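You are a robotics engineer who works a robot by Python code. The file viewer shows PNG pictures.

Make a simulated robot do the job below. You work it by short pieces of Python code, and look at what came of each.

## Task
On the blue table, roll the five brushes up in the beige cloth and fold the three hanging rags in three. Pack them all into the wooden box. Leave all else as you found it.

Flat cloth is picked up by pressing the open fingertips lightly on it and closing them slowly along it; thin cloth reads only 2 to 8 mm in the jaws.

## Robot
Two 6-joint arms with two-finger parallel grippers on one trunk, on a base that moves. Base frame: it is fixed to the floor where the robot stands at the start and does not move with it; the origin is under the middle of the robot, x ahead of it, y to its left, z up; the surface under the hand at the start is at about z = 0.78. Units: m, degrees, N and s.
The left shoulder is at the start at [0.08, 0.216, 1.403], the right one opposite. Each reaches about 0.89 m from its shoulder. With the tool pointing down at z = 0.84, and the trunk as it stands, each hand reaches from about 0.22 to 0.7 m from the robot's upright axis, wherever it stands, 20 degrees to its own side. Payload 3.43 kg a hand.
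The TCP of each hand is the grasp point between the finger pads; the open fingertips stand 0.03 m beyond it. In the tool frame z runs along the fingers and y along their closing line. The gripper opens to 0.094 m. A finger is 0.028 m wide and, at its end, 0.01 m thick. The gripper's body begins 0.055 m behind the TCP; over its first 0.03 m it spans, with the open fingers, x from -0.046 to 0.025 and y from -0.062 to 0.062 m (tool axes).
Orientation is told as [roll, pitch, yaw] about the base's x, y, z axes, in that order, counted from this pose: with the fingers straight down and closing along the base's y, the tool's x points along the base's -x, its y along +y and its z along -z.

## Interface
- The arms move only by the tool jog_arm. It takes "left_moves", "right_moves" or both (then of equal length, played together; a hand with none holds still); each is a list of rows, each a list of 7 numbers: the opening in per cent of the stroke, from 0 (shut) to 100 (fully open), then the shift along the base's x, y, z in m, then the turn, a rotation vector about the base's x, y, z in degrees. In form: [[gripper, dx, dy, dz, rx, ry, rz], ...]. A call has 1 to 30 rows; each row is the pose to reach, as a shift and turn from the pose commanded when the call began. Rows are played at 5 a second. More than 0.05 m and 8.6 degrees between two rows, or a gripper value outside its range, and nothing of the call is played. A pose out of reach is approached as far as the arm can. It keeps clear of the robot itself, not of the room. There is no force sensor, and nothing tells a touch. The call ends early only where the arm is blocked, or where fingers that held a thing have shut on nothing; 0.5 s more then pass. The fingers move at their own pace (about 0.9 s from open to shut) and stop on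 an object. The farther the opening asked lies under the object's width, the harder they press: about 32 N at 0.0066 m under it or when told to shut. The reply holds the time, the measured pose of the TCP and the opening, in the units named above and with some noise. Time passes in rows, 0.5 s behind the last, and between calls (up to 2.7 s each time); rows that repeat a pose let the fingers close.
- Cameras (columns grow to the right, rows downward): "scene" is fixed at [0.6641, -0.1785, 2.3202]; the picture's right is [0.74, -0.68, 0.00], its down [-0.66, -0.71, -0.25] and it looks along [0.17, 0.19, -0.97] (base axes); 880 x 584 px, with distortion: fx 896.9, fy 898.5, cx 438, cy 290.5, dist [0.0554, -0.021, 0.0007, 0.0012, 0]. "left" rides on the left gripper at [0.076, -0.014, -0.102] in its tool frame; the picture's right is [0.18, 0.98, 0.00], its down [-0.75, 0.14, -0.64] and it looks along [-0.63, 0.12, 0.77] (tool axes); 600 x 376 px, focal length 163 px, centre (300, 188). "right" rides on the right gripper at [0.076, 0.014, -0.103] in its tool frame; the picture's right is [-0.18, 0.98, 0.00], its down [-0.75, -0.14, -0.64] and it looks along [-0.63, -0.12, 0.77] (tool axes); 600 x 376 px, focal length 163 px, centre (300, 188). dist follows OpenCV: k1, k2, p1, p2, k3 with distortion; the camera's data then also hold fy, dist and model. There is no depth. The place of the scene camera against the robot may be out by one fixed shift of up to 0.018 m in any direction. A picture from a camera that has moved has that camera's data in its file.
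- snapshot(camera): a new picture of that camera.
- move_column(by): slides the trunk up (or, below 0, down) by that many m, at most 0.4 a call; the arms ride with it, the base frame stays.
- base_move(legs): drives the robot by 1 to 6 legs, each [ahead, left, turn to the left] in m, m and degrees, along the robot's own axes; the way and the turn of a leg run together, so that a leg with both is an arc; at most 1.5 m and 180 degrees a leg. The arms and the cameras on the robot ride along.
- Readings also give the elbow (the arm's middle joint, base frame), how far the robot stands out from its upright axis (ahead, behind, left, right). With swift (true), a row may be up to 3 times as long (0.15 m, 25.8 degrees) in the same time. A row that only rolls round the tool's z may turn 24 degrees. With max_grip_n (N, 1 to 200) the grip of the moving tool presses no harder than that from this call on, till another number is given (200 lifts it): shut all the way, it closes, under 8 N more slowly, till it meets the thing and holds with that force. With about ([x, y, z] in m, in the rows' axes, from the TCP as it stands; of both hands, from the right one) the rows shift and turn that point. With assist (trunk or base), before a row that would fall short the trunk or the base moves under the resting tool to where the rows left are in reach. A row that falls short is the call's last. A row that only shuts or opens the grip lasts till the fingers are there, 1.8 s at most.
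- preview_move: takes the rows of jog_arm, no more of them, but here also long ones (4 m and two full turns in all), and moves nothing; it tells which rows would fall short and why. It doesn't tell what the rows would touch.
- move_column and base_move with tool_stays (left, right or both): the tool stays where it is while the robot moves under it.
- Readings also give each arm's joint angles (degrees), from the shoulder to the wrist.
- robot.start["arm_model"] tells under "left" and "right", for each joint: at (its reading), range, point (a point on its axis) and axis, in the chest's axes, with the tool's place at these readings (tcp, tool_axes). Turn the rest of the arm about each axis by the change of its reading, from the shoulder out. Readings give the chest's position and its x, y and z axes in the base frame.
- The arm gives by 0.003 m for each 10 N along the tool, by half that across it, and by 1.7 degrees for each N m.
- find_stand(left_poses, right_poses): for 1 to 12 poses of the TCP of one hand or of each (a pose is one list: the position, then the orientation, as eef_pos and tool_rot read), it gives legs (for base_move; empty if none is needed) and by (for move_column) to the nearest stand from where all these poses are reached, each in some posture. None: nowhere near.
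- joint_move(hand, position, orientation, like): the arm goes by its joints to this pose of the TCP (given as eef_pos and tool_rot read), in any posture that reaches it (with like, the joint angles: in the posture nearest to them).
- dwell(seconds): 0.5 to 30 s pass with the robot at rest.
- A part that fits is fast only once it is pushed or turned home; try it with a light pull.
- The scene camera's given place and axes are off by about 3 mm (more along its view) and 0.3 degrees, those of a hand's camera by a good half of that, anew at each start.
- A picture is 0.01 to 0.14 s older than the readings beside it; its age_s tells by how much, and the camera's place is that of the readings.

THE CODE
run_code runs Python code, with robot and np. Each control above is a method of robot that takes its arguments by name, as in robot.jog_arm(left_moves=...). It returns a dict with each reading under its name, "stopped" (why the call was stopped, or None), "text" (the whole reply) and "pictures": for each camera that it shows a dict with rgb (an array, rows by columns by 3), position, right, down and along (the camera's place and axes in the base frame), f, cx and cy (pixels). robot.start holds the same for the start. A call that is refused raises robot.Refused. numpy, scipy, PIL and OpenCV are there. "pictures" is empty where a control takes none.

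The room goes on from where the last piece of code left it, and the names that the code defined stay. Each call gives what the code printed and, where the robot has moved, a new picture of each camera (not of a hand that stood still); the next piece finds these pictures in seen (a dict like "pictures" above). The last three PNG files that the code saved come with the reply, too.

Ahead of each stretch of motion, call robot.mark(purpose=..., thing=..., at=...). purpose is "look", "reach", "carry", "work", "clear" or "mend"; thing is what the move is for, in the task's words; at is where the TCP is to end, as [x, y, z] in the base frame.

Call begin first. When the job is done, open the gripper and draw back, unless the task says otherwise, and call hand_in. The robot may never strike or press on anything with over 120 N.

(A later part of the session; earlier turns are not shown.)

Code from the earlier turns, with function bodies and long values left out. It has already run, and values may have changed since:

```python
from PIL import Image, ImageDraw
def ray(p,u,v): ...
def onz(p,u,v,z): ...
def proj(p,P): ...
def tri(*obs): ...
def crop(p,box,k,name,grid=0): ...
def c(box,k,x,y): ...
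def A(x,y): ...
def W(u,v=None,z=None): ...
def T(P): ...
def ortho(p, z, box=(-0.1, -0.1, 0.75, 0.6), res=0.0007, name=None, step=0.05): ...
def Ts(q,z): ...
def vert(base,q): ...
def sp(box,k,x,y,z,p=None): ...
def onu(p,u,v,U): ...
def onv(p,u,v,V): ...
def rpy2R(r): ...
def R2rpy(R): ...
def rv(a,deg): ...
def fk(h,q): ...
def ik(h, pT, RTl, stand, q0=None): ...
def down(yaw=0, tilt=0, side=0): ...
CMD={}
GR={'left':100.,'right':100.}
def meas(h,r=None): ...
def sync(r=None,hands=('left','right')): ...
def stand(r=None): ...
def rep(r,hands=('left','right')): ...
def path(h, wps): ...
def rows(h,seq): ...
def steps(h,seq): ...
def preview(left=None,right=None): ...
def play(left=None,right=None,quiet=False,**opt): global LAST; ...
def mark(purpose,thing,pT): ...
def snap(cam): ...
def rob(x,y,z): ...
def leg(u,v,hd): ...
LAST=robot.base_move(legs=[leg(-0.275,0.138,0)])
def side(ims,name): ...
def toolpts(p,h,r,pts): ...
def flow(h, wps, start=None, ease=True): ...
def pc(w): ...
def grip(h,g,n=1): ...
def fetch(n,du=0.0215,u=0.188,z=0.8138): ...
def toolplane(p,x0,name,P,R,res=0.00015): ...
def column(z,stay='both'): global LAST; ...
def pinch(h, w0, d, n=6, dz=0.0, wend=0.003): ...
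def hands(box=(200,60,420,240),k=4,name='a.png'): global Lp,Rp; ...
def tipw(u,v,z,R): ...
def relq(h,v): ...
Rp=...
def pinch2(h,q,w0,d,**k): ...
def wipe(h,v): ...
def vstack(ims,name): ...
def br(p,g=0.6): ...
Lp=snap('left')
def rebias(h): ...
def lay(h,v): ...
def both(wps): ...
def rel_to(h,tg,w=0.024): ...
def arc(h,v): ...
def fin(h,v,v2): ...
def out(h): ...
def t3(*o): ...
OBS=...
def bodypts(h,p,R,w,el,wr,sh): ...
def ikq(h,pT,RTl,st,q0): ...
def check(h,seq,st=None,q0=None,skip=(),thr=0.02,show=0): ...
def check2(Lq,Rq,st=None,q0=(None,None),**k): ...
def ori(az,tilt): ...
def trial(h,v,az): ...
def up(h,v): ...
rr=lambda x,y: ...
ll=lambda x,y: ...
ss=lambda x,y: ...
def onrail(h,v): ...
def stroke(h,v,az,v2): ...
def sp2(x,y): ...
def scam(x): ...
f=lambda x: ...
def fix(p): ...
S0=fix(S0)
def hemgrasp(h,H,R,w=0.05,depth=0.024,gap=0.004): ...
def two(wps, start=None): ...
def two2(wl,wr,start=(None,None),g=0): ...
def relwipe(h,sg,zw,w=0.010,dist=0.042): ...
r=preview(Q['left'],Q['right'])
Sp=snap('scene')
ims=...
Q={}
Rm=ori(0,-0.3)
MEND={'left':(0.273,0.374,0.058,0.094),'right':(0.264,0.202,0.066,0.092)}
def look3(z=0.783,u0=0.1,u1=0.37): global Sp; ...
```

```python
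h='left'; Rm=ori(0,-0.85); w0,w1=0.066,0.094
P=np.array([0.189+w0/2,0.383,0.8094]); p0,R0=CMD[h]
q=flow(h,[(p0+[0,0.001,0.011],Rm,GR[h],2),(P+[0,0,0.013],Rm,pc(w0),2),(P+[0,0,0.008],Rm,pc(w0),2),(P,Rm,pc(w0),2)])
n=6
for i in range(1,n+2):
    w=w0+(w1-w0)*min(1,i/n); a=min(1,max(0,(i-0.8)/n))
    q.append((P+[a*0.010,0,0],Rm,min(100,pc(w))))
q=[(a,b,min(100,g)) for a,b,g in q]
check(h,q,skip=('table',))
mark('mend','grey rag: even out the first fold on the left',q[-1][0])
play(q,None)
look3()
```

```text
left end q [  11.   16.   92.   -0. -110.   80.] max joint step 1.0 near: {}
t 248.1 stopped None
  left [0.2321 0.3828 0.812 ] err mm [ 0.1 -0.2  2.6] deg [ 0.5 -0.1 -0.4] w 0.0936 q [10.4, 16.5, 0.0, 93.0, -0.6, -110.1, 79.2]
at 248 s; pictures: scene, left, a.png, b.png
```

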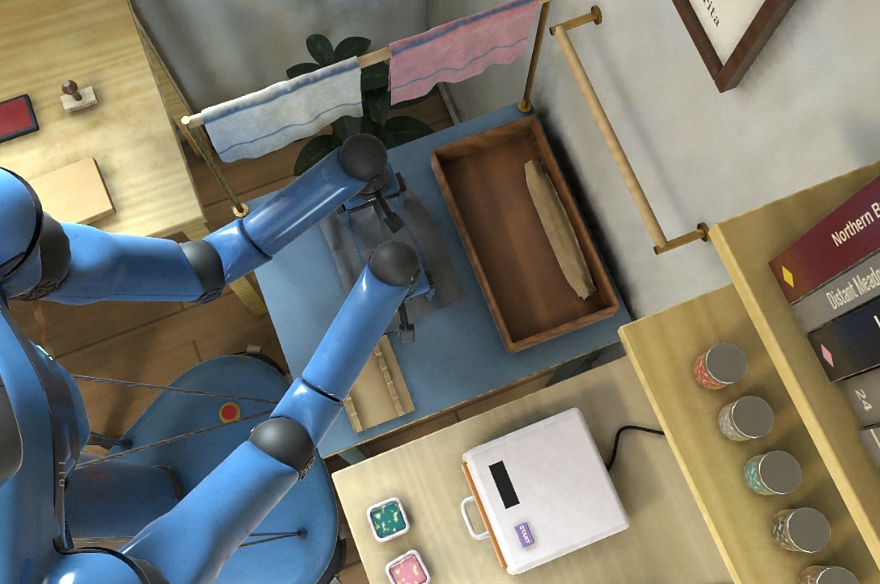

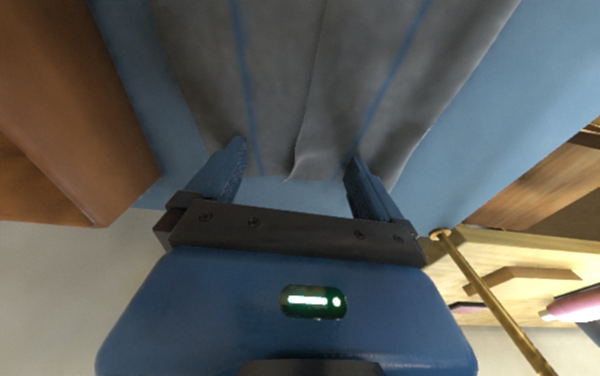

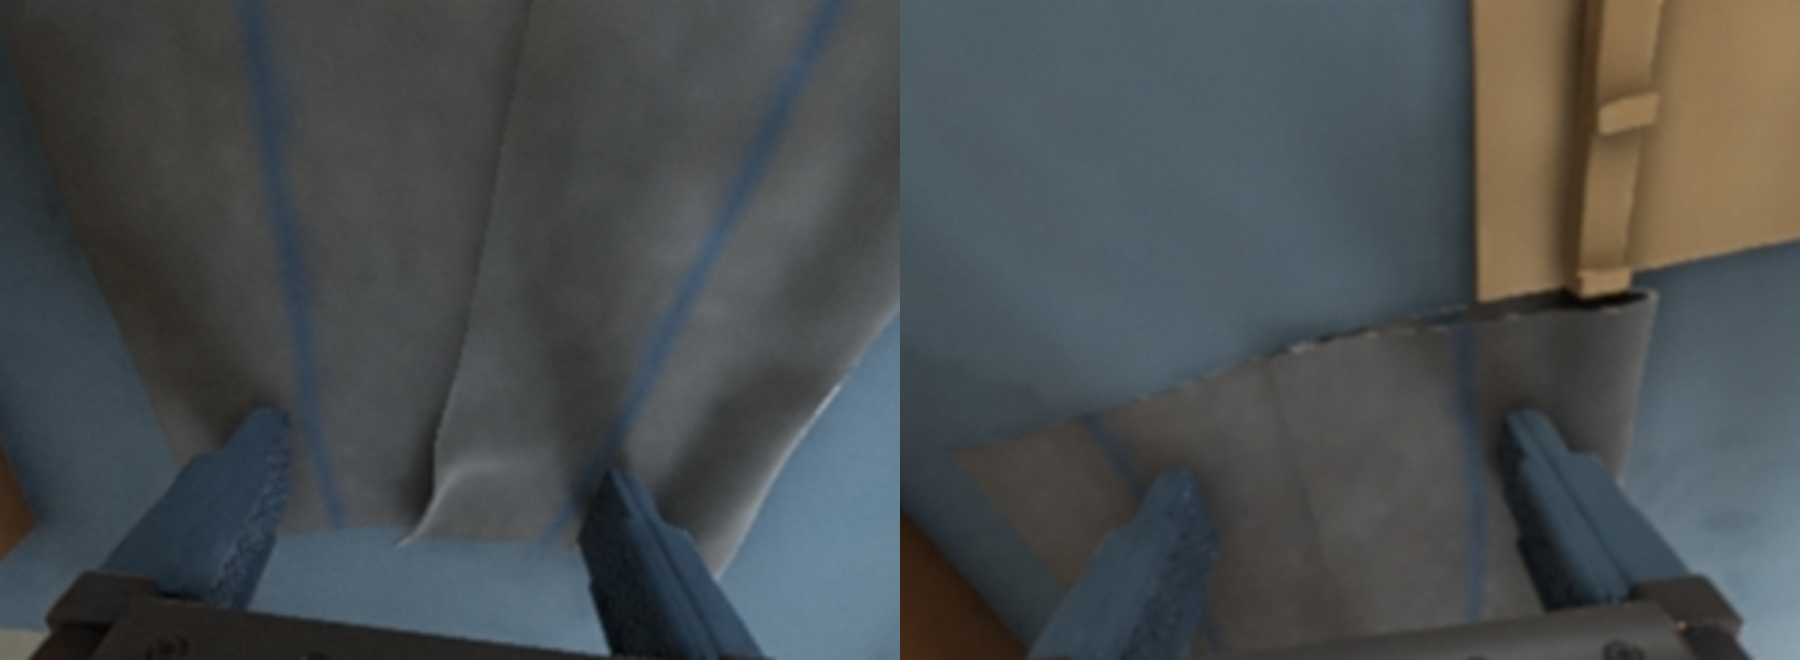

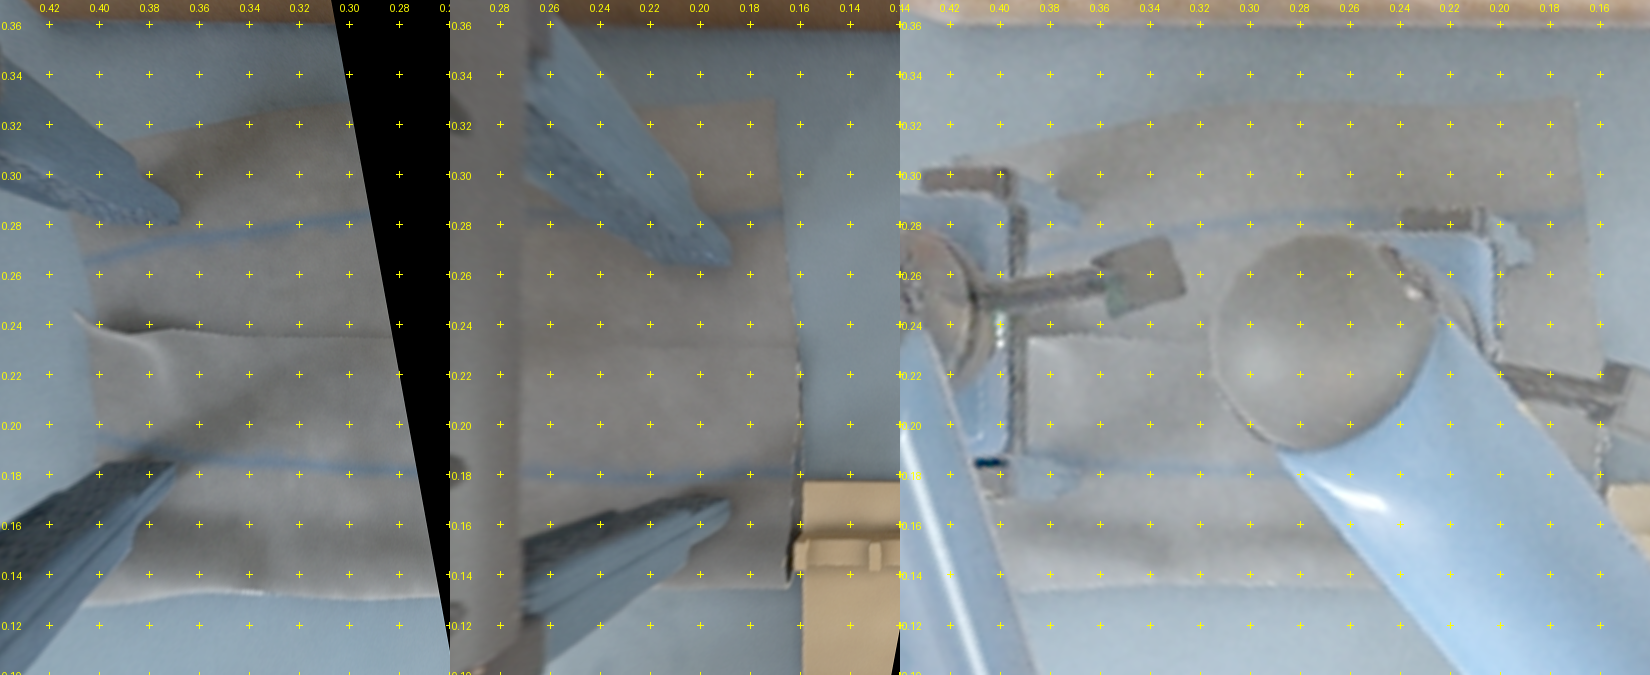

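```python
Q={}
for h,P,R in (('left',(0.302,0.394,0.820),ori(12,0)),('right',(0.320,0.187,0.820),ori(0,0))):
    p0,R0=CMD[h]; P=np.array(P)
    Q[h]=flow(h,[(p0+[0.002,0,0.013],None,GR[h],2),((p0+P)/2+[0.008,0,0.014],None,pc(0.045),2),(P+[0,0,0.004],R,pc(0.0245),3),(P,R,pc(0.0245),1)])
    Q[h]=[(a,b,min(100,g)) for a,b,g in Q[h]]
check2(Q['left'],Q['right'],skip=('table',))
r=preview(Q['left'],Q['right'])
if 'every row' in r['text']:
    mark('reach','grey rag: far hem',Q['right'][-1][0])
    play(Q['left'],Q['right'])
    look3(0.782)
```

```text
left end q [  11.   28.   77.    0. -105.   92.] max joint step 5.7 near: {'white': (0.018, 'fore', 7), 'pink': (0.014, 'fore', 7)}
right end q [-31.  50.  36.   0. -87. -59.] max joint step 9.1 near: {'boxF': (0.014, 'finger', 8)}
arms apart min 0.033 row 1
left 8 max step [0.024 5.792]
right 8 max step [0.033 0.144]
every row is in reach
t 250.3 stopped None
  left [0.3021 0.3942 0.8205] err mm [0.1 0.2 0.5] deg [ 0.2  0.  -0.1] w 0.0612 q [10.5, 27.8, 0.0, 77.1, -0.2, -104.9, 91.6]
  right [0.3199 0.1867 0.821 ] err mm [-0.1 -0.3  1. ] deg [0.2 0.2 0.1] w 0.0597 q [-31.0, 50.0, 0.0, 37.2, 0.3, -87.3, -59.3]
at 251 s; pictures: scene, right, left, a.png, b.png
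```

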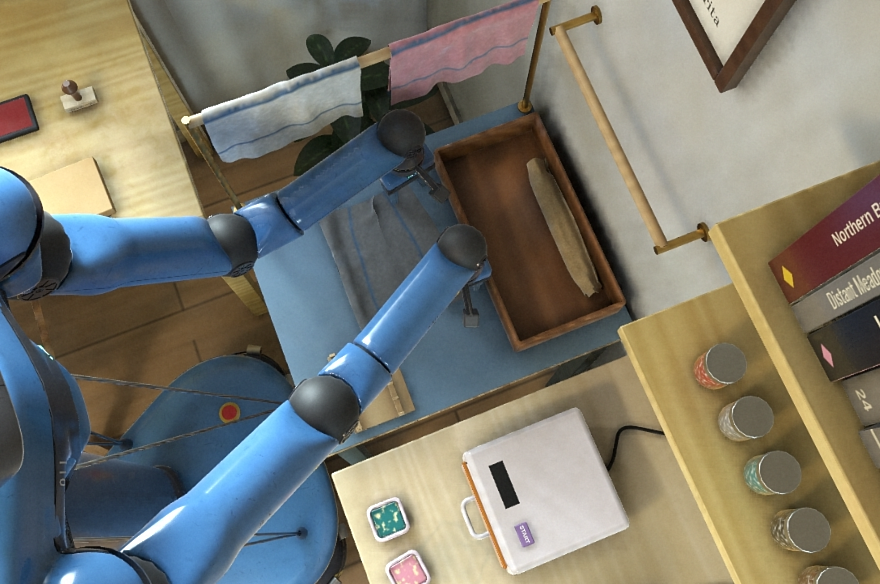

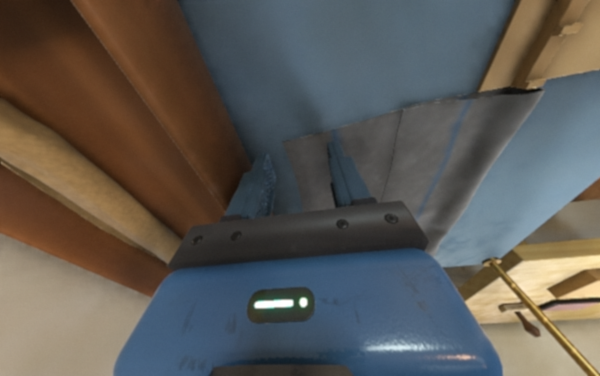

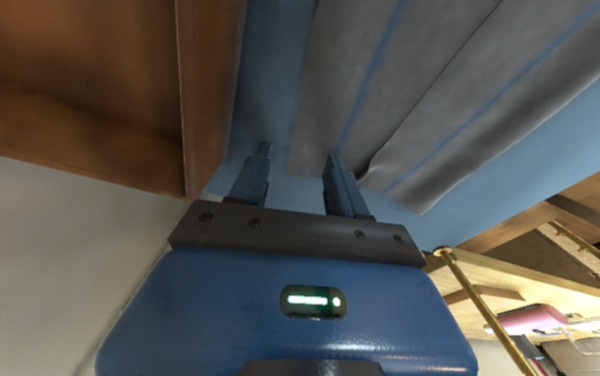

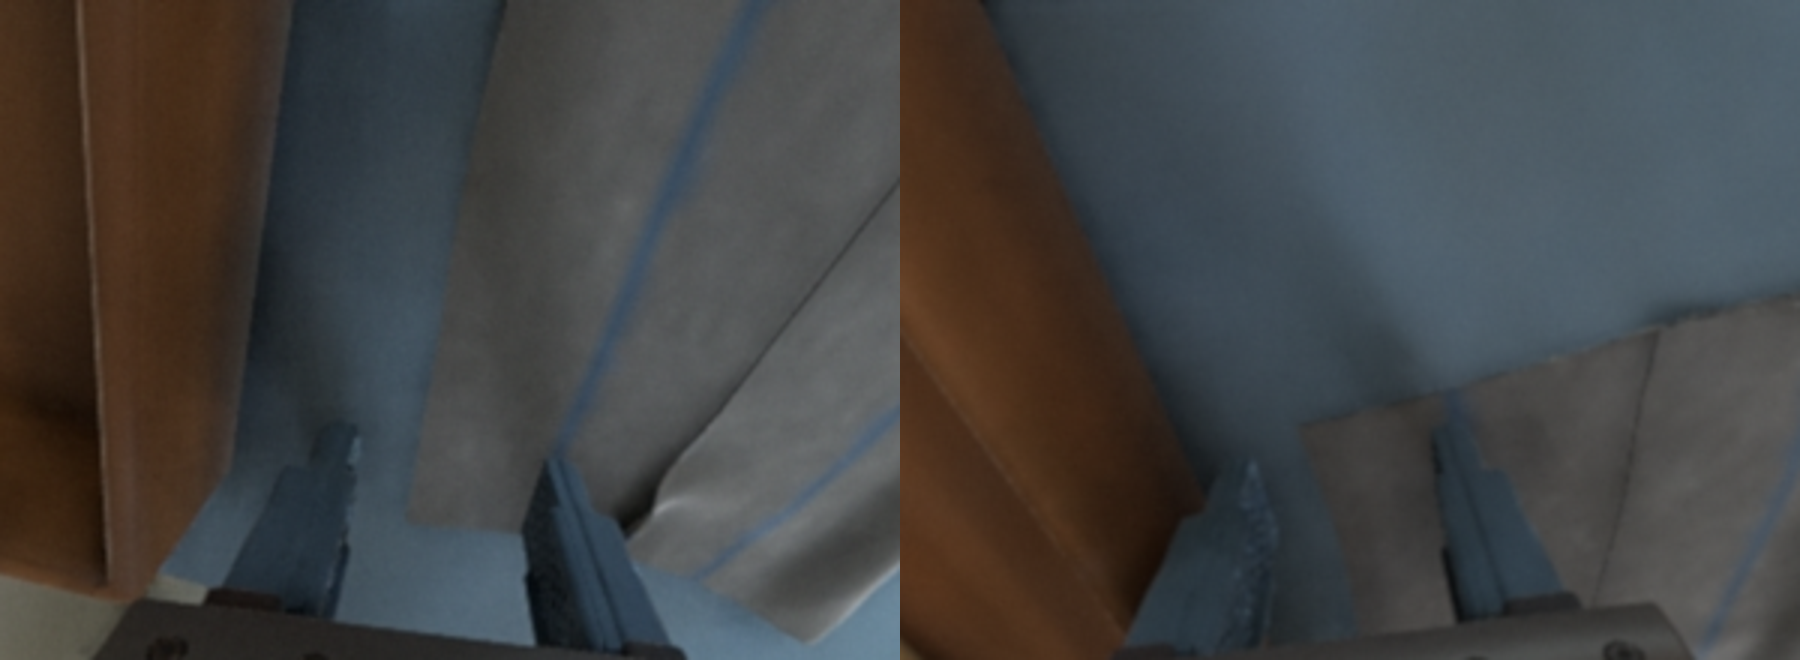

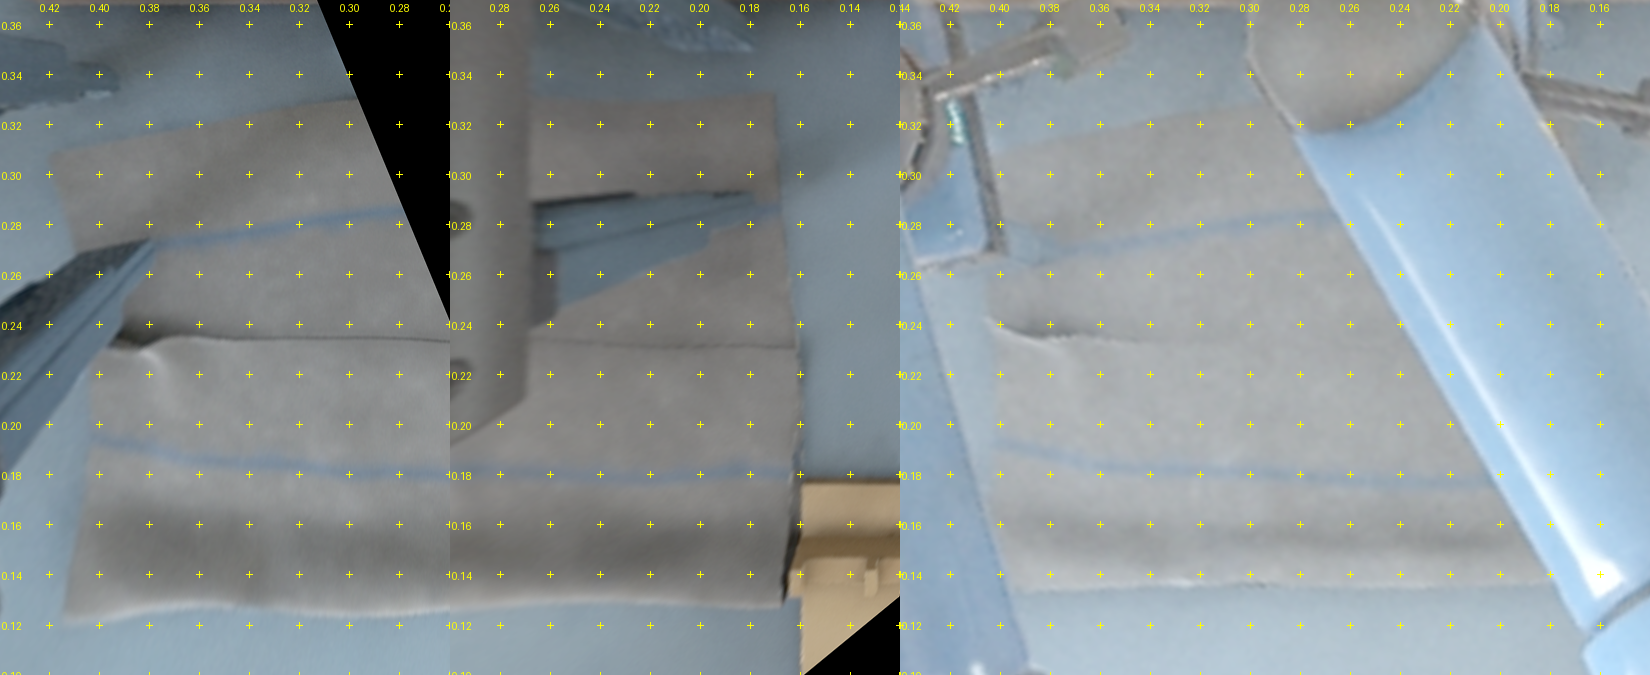

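```python
print(LAST['text'][:1500])
Sp=snap('scene'); hands((150,0,450,220),3,'a.png')
side([ortho(S0,0.842,box=(0.33,0.0,0.62,0.47),res=0.0006,step=0.02),ortho(Sp,0.842,box=(0.33,0.0,0.62,0.47),res=0.0006,step=0.02)],'b.png')
```

```text
t: 250.3
left_eef_pos: [1.0312, 0.2983, 0.8205]
left_tool_rot: [0.0, -0.2, 80.7]
left_gripper_width: 0.0612
left_joint angles: [10.5, 27.8, 0.0, 77.1, -0.2, -104.9, 91.6]
left_elbow: [0.72, 0.358, 0.98]
right_eef_pos: [0.9728, 0.0984, 0.821]
right_tool_rot: [0.2, -0.2, 68.9]
right_gripper_width: 0.0597
right_joint angles: [-31.0, 50.0, 0.0, 37.2, 0.3, -87.3, -59.3]
right_elbow: [0.662, 0.045, 1.079]
left joints allow a turn about the tool's z of: [260.0, -80.0]
right joints allow a turn about the tool's z of: [230.0, -110.0]
trunk travel left (down, up): [-0.616, 0.224]
robot x, y, heading: [0.3677, 0.2234, -21.7]
stands out: [0.66, 0.38, 0.36, 0.34]
chest position: [0.3693, 0.2245, 1.283]
chest axes: [[0.9309, -0.3651, -0.0003], [0.3651, 0.9309, -0.0001], [0.0003, -0.0001, 1.0]]
at 252 s; pictures: a.png, b.png
```

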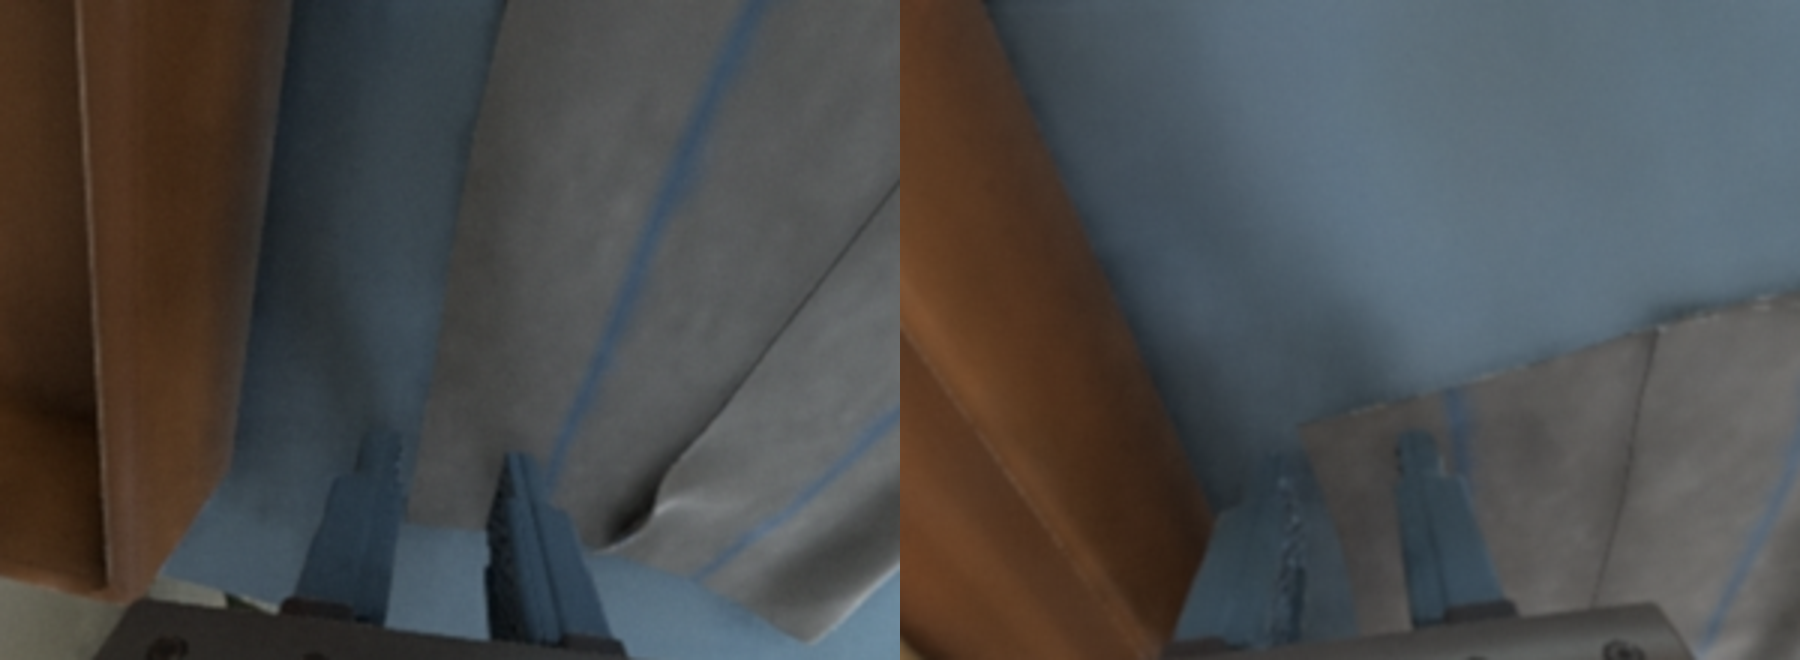

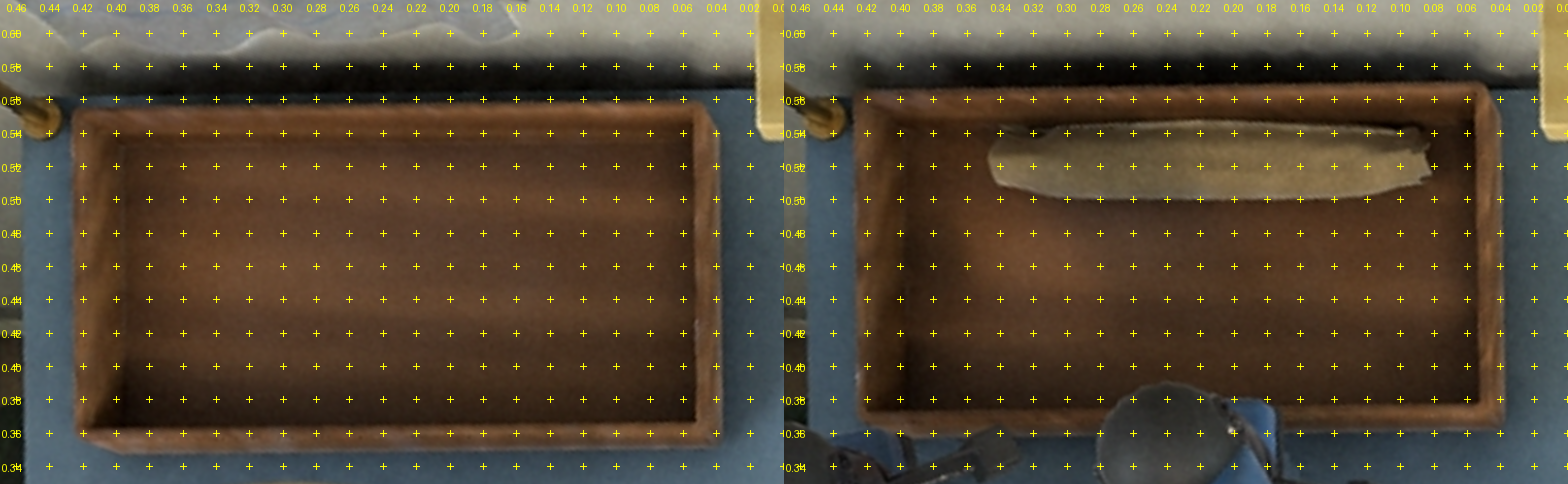

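```python
for k in ('boxF','boxB','boxR','boxL','roll'):
    a,b=OBS[k]; OBS[k]=((a[0]+0.011,a[1],a[2]),(b[0]+0.011,b[1],b[2]))
Q={}
for h,P,az in (('left',(0.3055,0.394,0.8098),12),('right',(0.3235,0.187,0.8098),0)):
    R=ori(az,-2); P=np.array(P)
    q=flow(h,[(P+[0,0,0.004],R,pc(0.0245),1),(P,R,pc(0.0245),2)])
    Q[h]=pinch2(h,q,0.0245,-np.array([np.cos(np.radians(az)),np.sin(np.radians(az)),0]))
check2(Q['left'],Q['right'],skip=('table',))
r=preview(Q['left'],Q['right'])
if 'every row' in r['text']:
    mark('reach','grey rag: pinch the far hem',Q['right'][-1][0])
    play(Q['left'],Q['right'],max_grip_n=15)
    hands((220,90,380,210),6,'a.png')
```

```text
left end q [  10.   28.   76.    0. -105.   92.] max joint step 4.1 near: {'white': (0.018, 'fore', 5), 'pink': (0.011, 'fore', 1)}
right end q [-31.  51.  33.   1. -86. -59.] max joint step 11.9 near: {}
arms apart min 0.063 row 10
left 11 max step [0.007 2.   ]
right 11 max step [0.007 2.   ]
every row is in reach
t 255.7 stopped None
  left [0.295  0.3909 0.8139] err mm [ 0.  -0.8  4.1] deg [ 0.1 -0.2 -0.2] w 0.0023 q [10.3, 27.6, 0.0, 75.7, -0.1, -105.1, 91.7]
  right [0.3119 0.1863 0.8116] err mm [-0.8 -0.7  1.8] deg [ 0.3 -0.1  0.1] w 0.0 q [-31.1, 50.7, 0.0, 33.5, 1.2, -85.8, -59.3]
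at 256 s; pictures: scene, right, left, a.png
```

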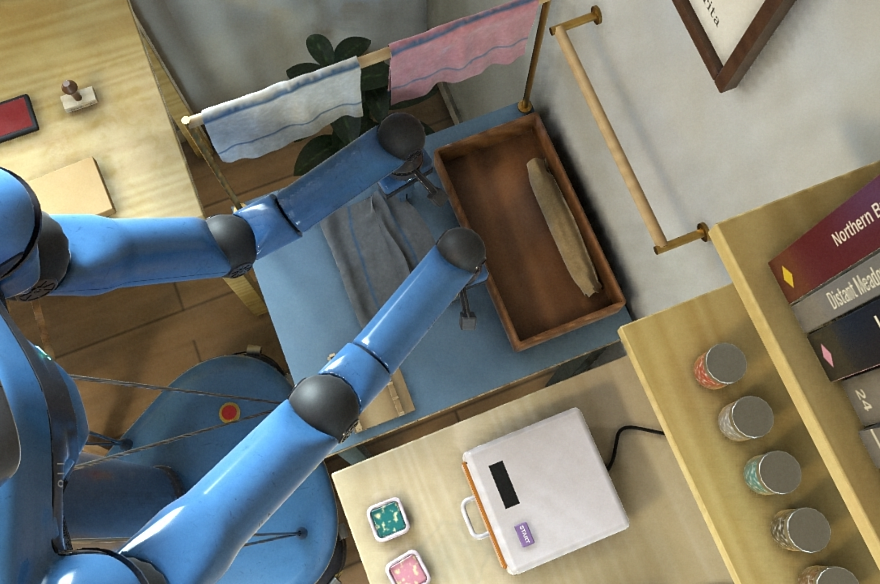

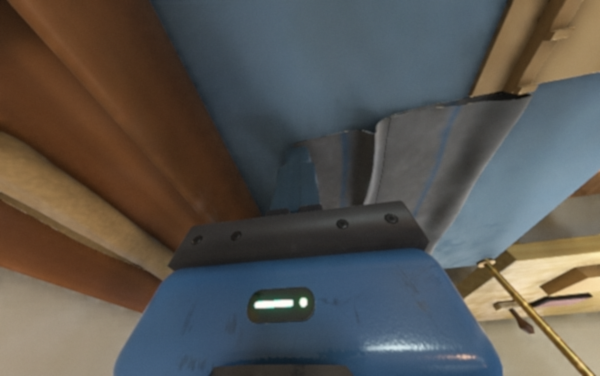

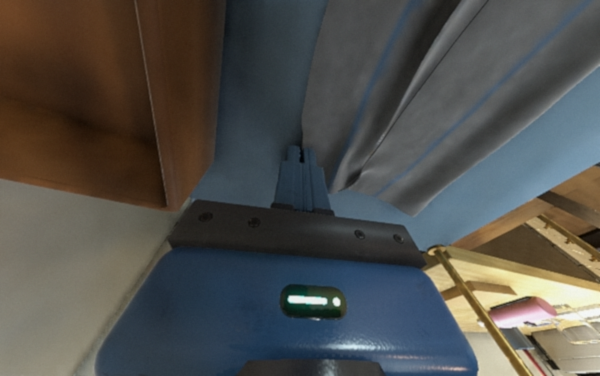

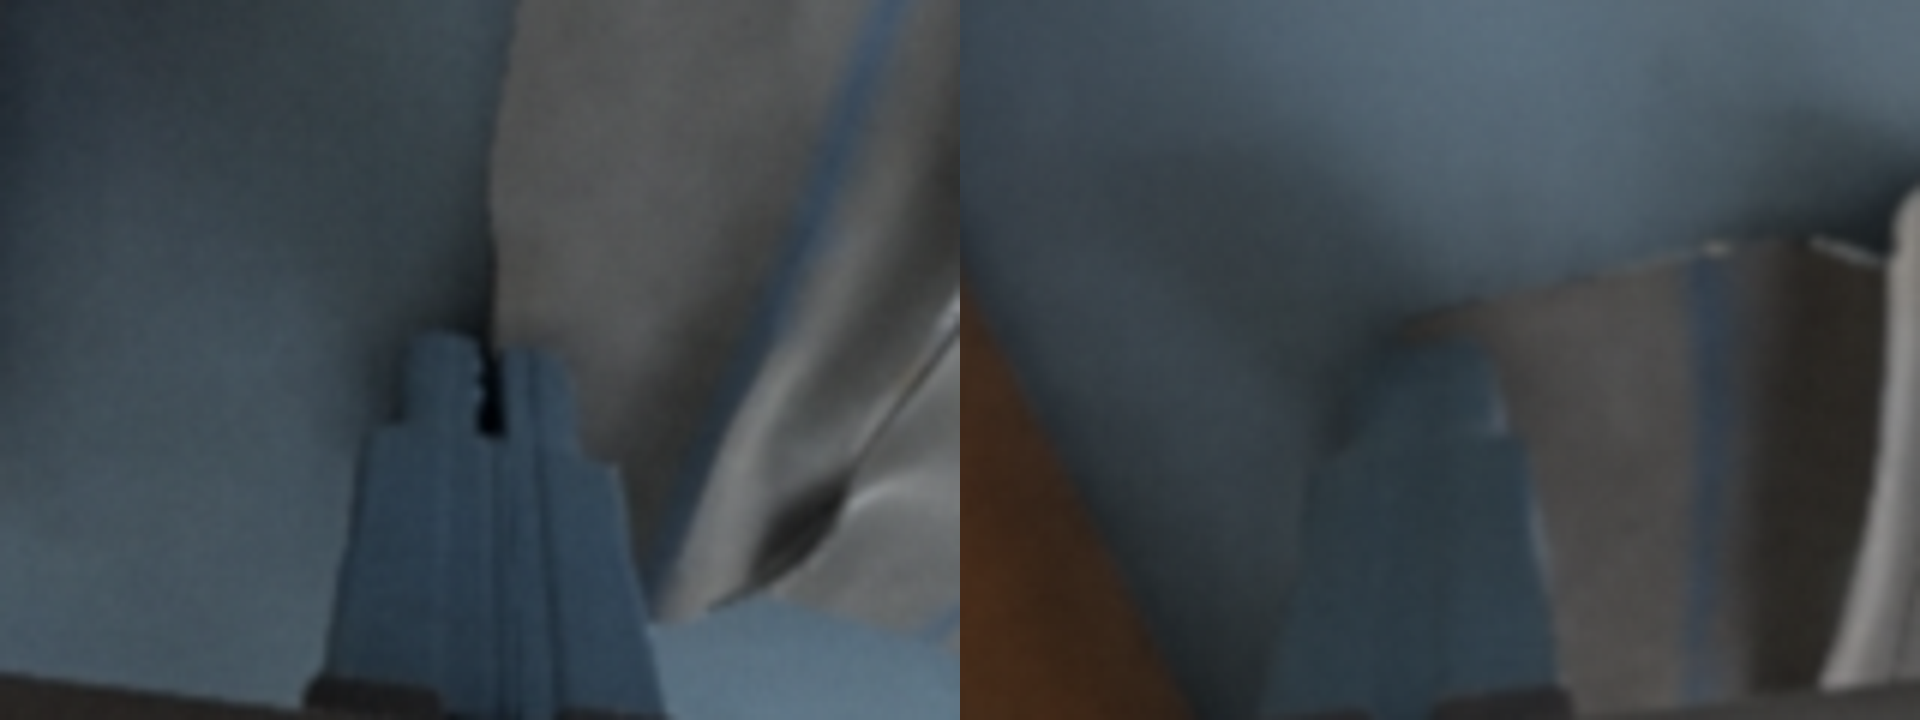

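```python
look3(0.782)
side([Image.fromarray(br(p)['rgb']).crop((260,40,460,230)).resize((1000,950),Image.BICUBIC) for p in (Lp,Rp)],'a.png')
```

```text
at 256 s; pictures: b.png, a.png
```

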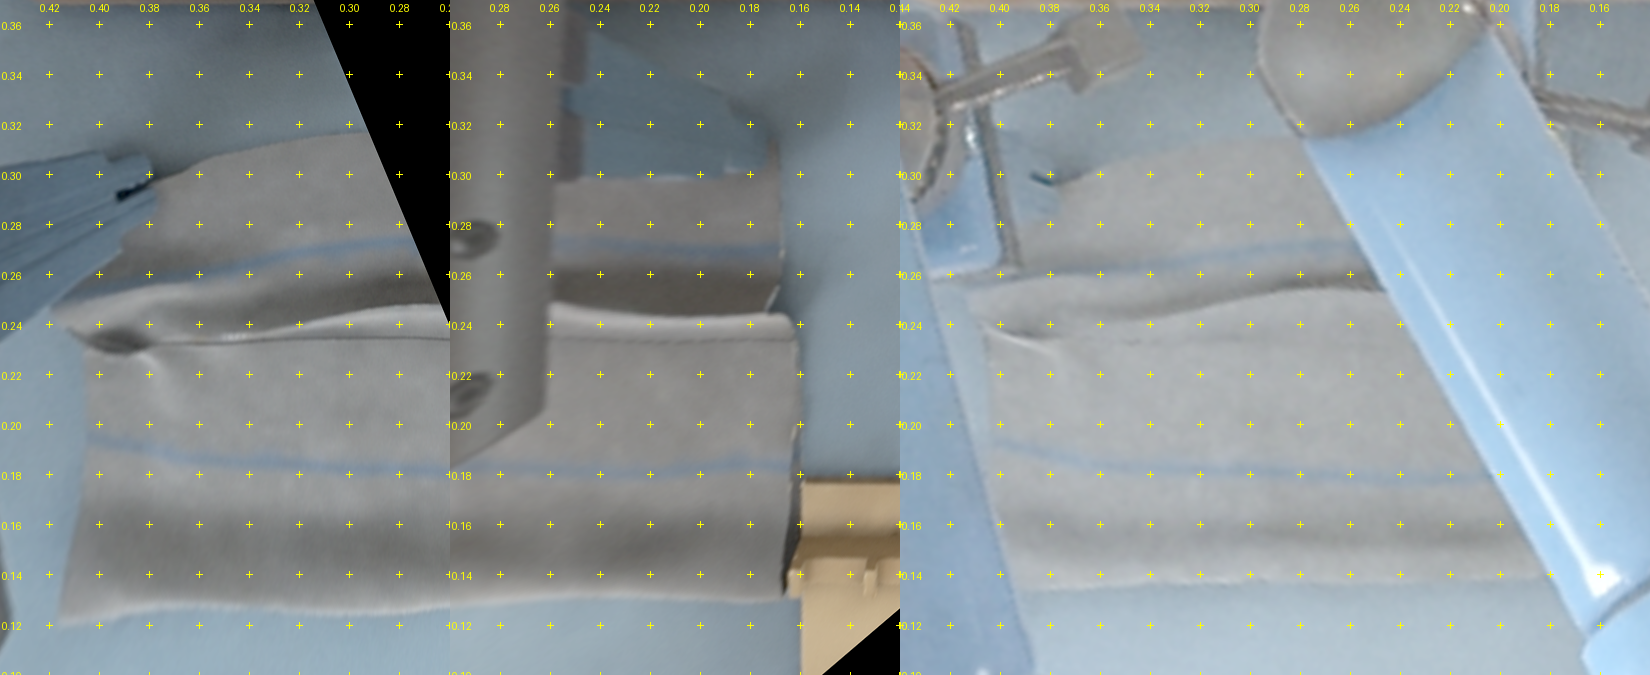

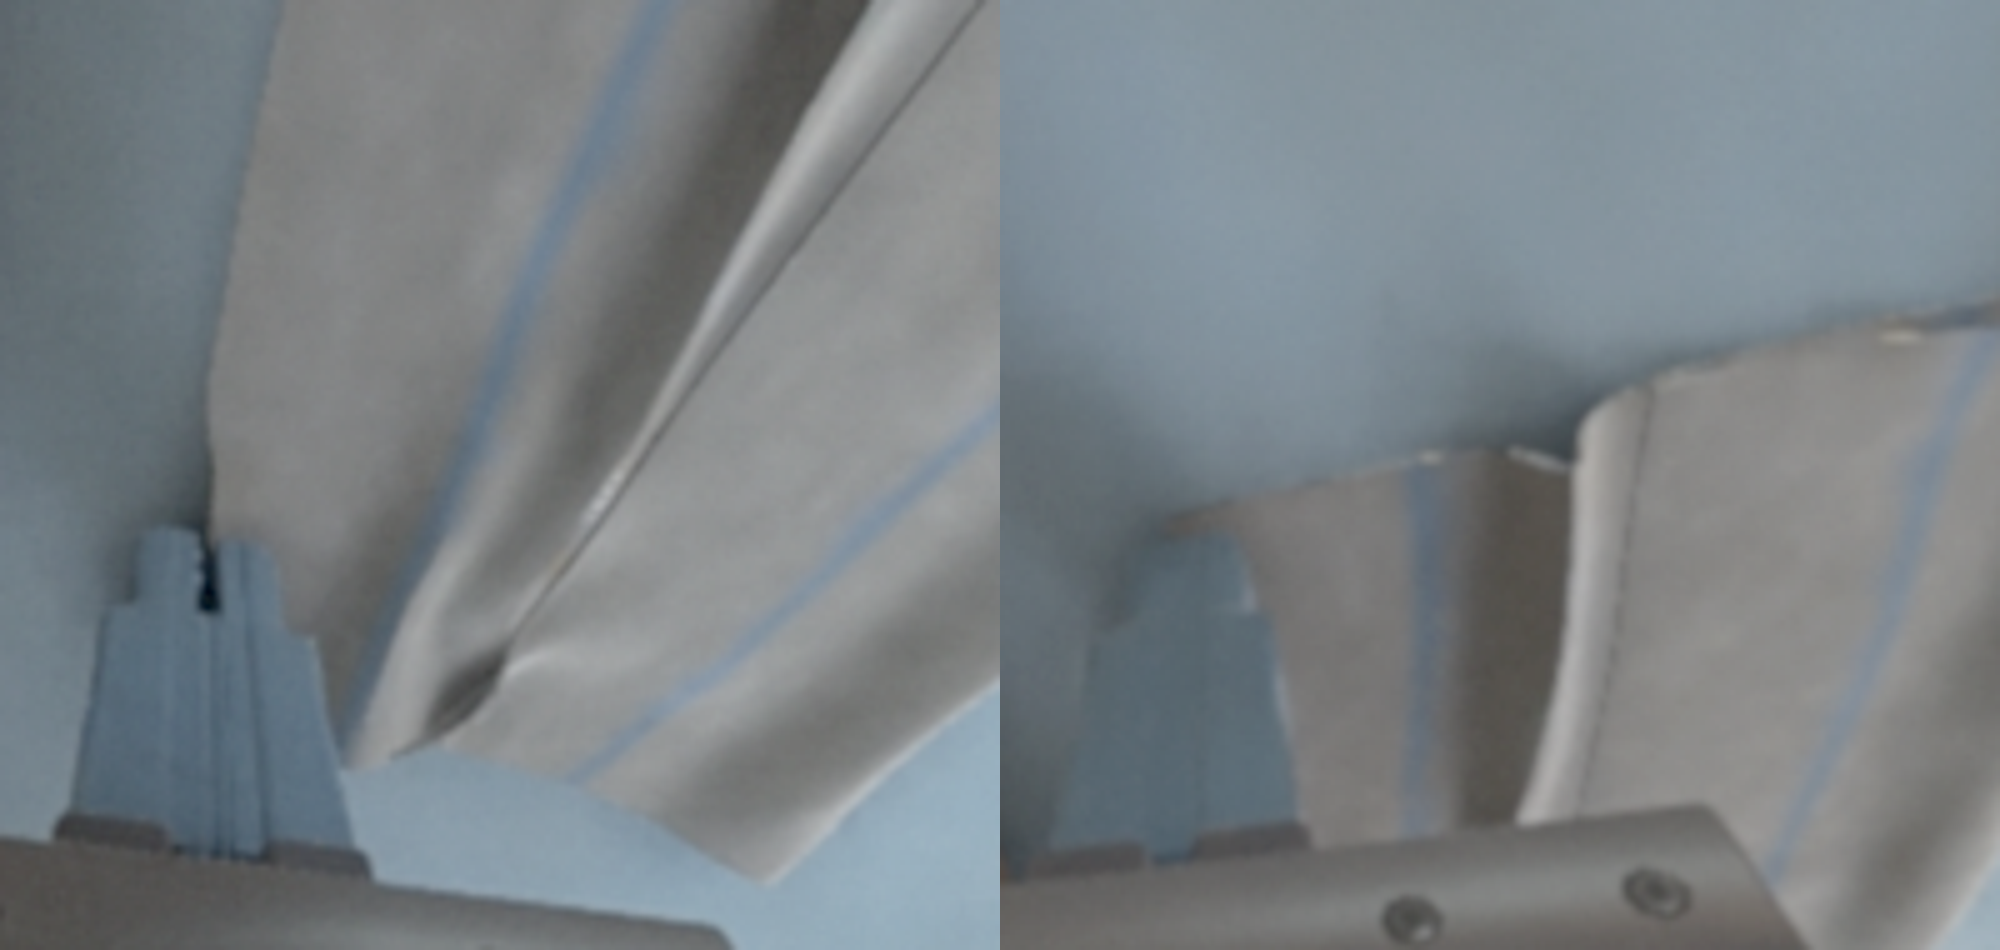

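```python
Q={}
for h,du,az in (('left',0.022,8),('right',0.018,0)):
    p0,R0=CMD[h]; R=ori(az,0); P1=p0+[du,0.002 if h=='left' else 0,0.0005 if h=='left' else 0]
    Q[h]=flow(h,[(p0+[0.003,0,0],ori(12 if h=='left' else 0,0),0,1),(P1,R,0,4),(P1+[-0.001,0,0.006],R,pc(0.006),2),(P1+[-0.016,0,0.011],R,pc(0.026),3)])
check2(Q['left'],Q['right'],skip=('table',))
r=preview(Q['left'],Q['right'])
if 'every row' in r['text']:
    mark('mend','grey rag: flatten the ridge and grip the far hem anew',Q['right'][-1][0])
    play(Q['left'],Q['right'],max_grip_n=200)
    look3(0.782)
```

```text
left end q [  11.   28.   77.    0. -104.   88.] max joint step 2.2 near: {'pink': (0.013, 'fore', 5), 'white': (0.018, 'fore', 10)}
right end q [-31.  49.  38.   0. -87. -59.] max joint step 5.9 near: {}
arms apart min 0.062 row 4
left 10 max step [0.007 2.   ]
right 10 max step [0.007 2.   ]
every row is in reach
t 258.0 stopped None
  left [0.3008 0.394  0.8226] err mm [-0.2  0.3  1.3] deg [ 0.1  0.1 -0.1] w 0.0261 q [10.5, 27.7, 0.0, 77.1, -0.1, -105.0, 87.6]
  right [0.3144 0.1873 0.8222] err mm [-0.4  0.3  1.4] deg [-0.   0.2  0.1] w 0.0261 q [-31.4, 48.7, 0.0, 39.4, 0.1, -88.3, -58.9]
at 258 s; pictures: scene, right, left, a.png, b.png
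```

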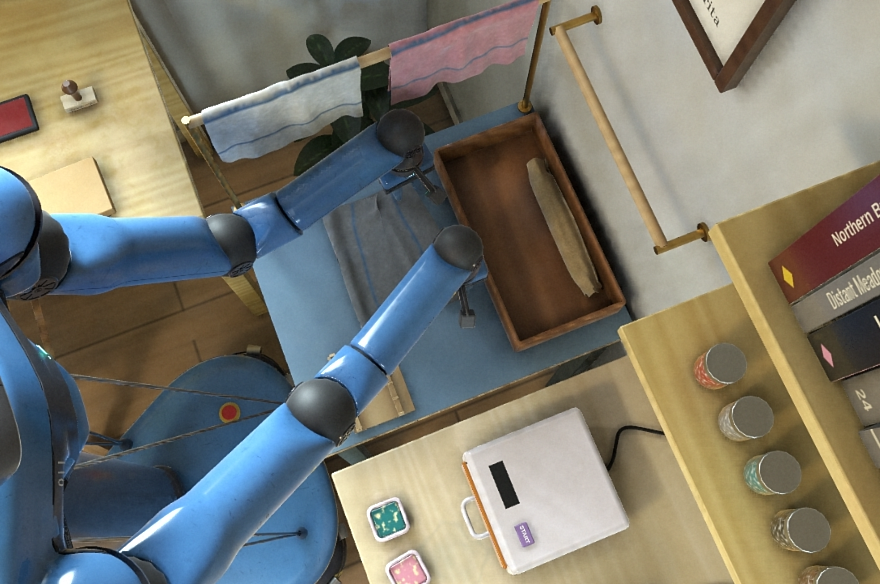

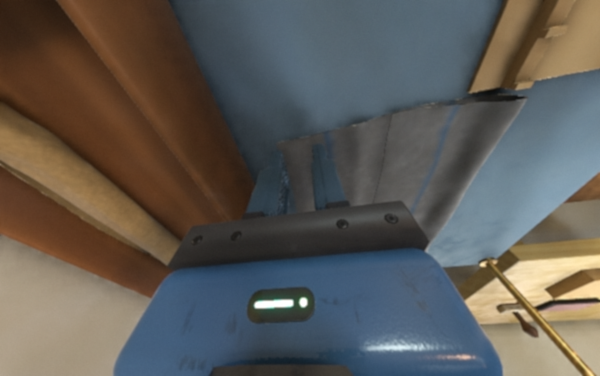

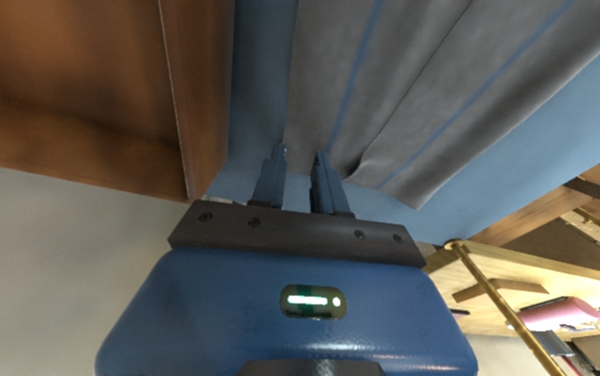

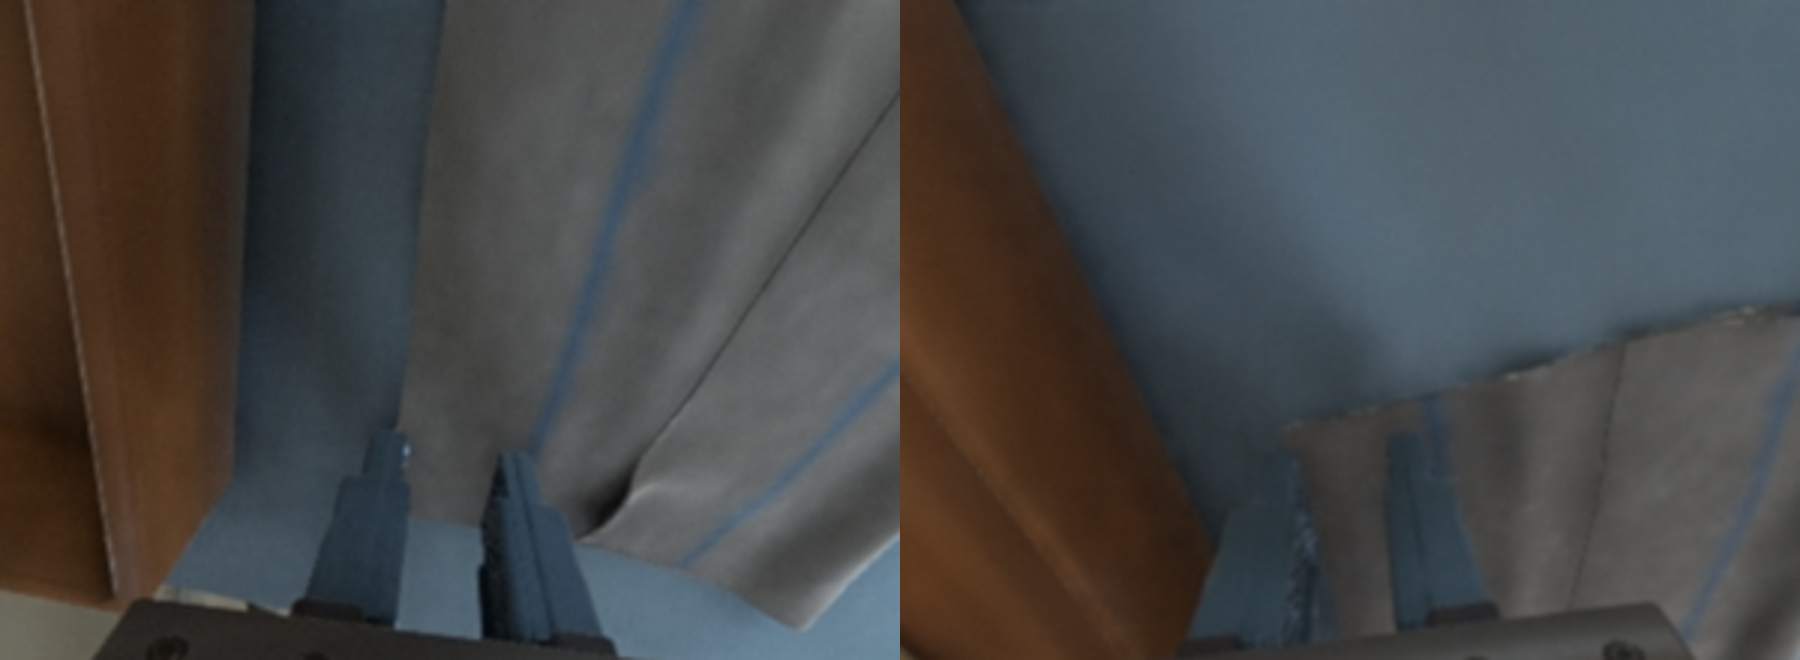

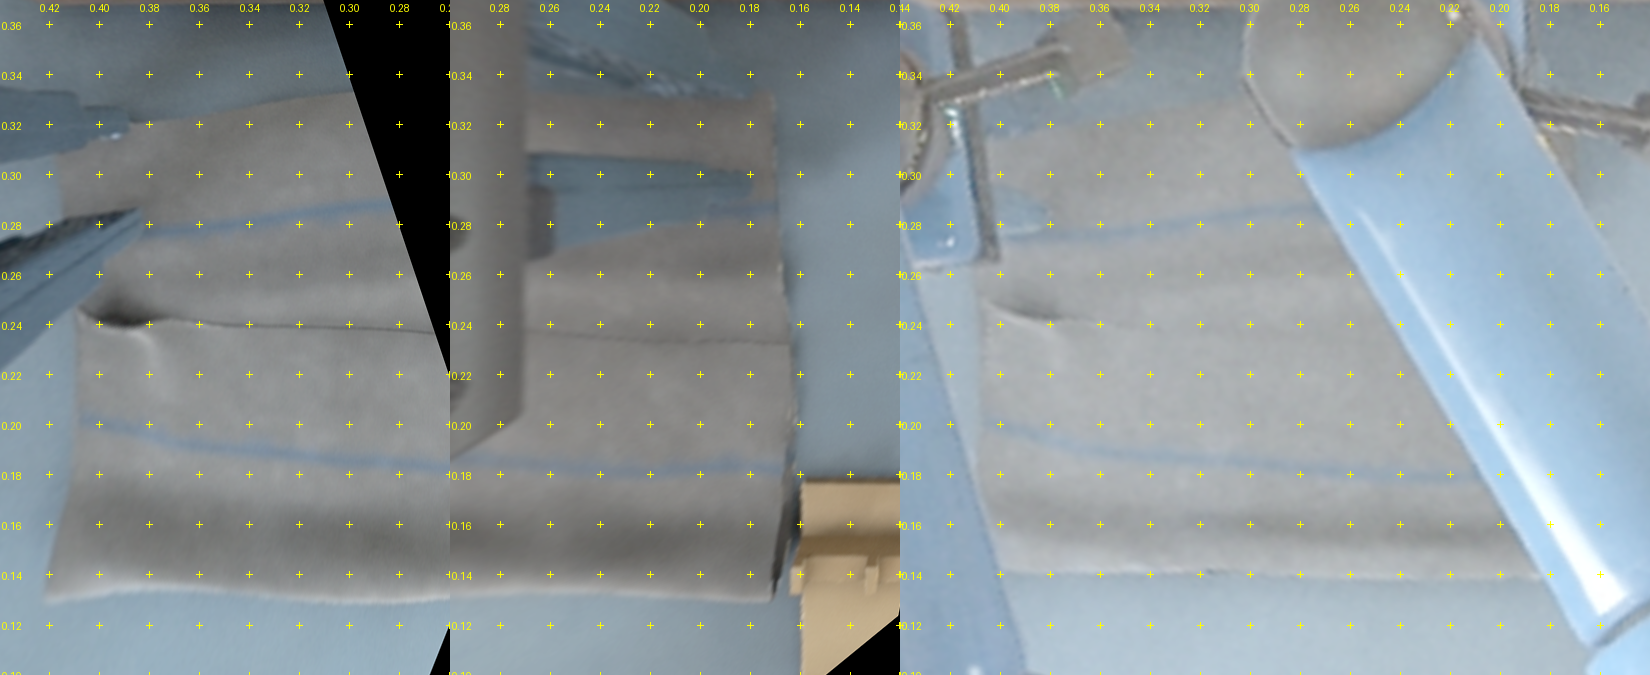

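```python
Q={}
for h,P,az in (('left',(0.3075,0.395,0.8096),8),('right',(0.3212,0.188,0.8096),0)):
    R=ori(az,0.2); P=np.array(P)
    q=flow(h,[(P+[0,0,0.006],R,pc(0.026),2),(P,R,pc(0.026),2)])
    Q[h]=pinch2(h,q,0.026,-np.array([np.cos(np.radians(az)),np.sin(np.radians(az)),0]),wend=0.004)
r=preview(Q['left'],Q['right'])
if 'every row' in r['text']:
    mark('reach','grey rag: pinch the far hem',Q['right'][-1][0])
    play(Q['left'],Q['right'],max_grip_n=15)
    side([Image.fromarray(br(snap(p))['rgb']).crop((250,80,410,220)).resize((960,840),Image.BICUBIC) for p in ('left','right')],'a.png')
```

```text
left 12 max step [0.004 0.138]
right 12 max step [0.004 0.137]
every row is in reach
t 266.1 stopped None
  left [0.2968 0.3936 0.8116] err mm [0.2 0.1 2. ] deg [ 0.5 -0.1 -0.1] w 0.0027 q [10.4, 26.4, 0.0, 77.2, -0.5, -103.2, 87.6]
  right [0.3097 0.1879 0.8116] err mm [-0.5 -0.1  2. ] deg [ 0.  -0.1  0.1] w 0.0023 q [-31.7, 47.6, 0.0, 39.5, -0.2, -87.0, -58.5]
at 266 s; pictures: scene, right, left, a.png
```

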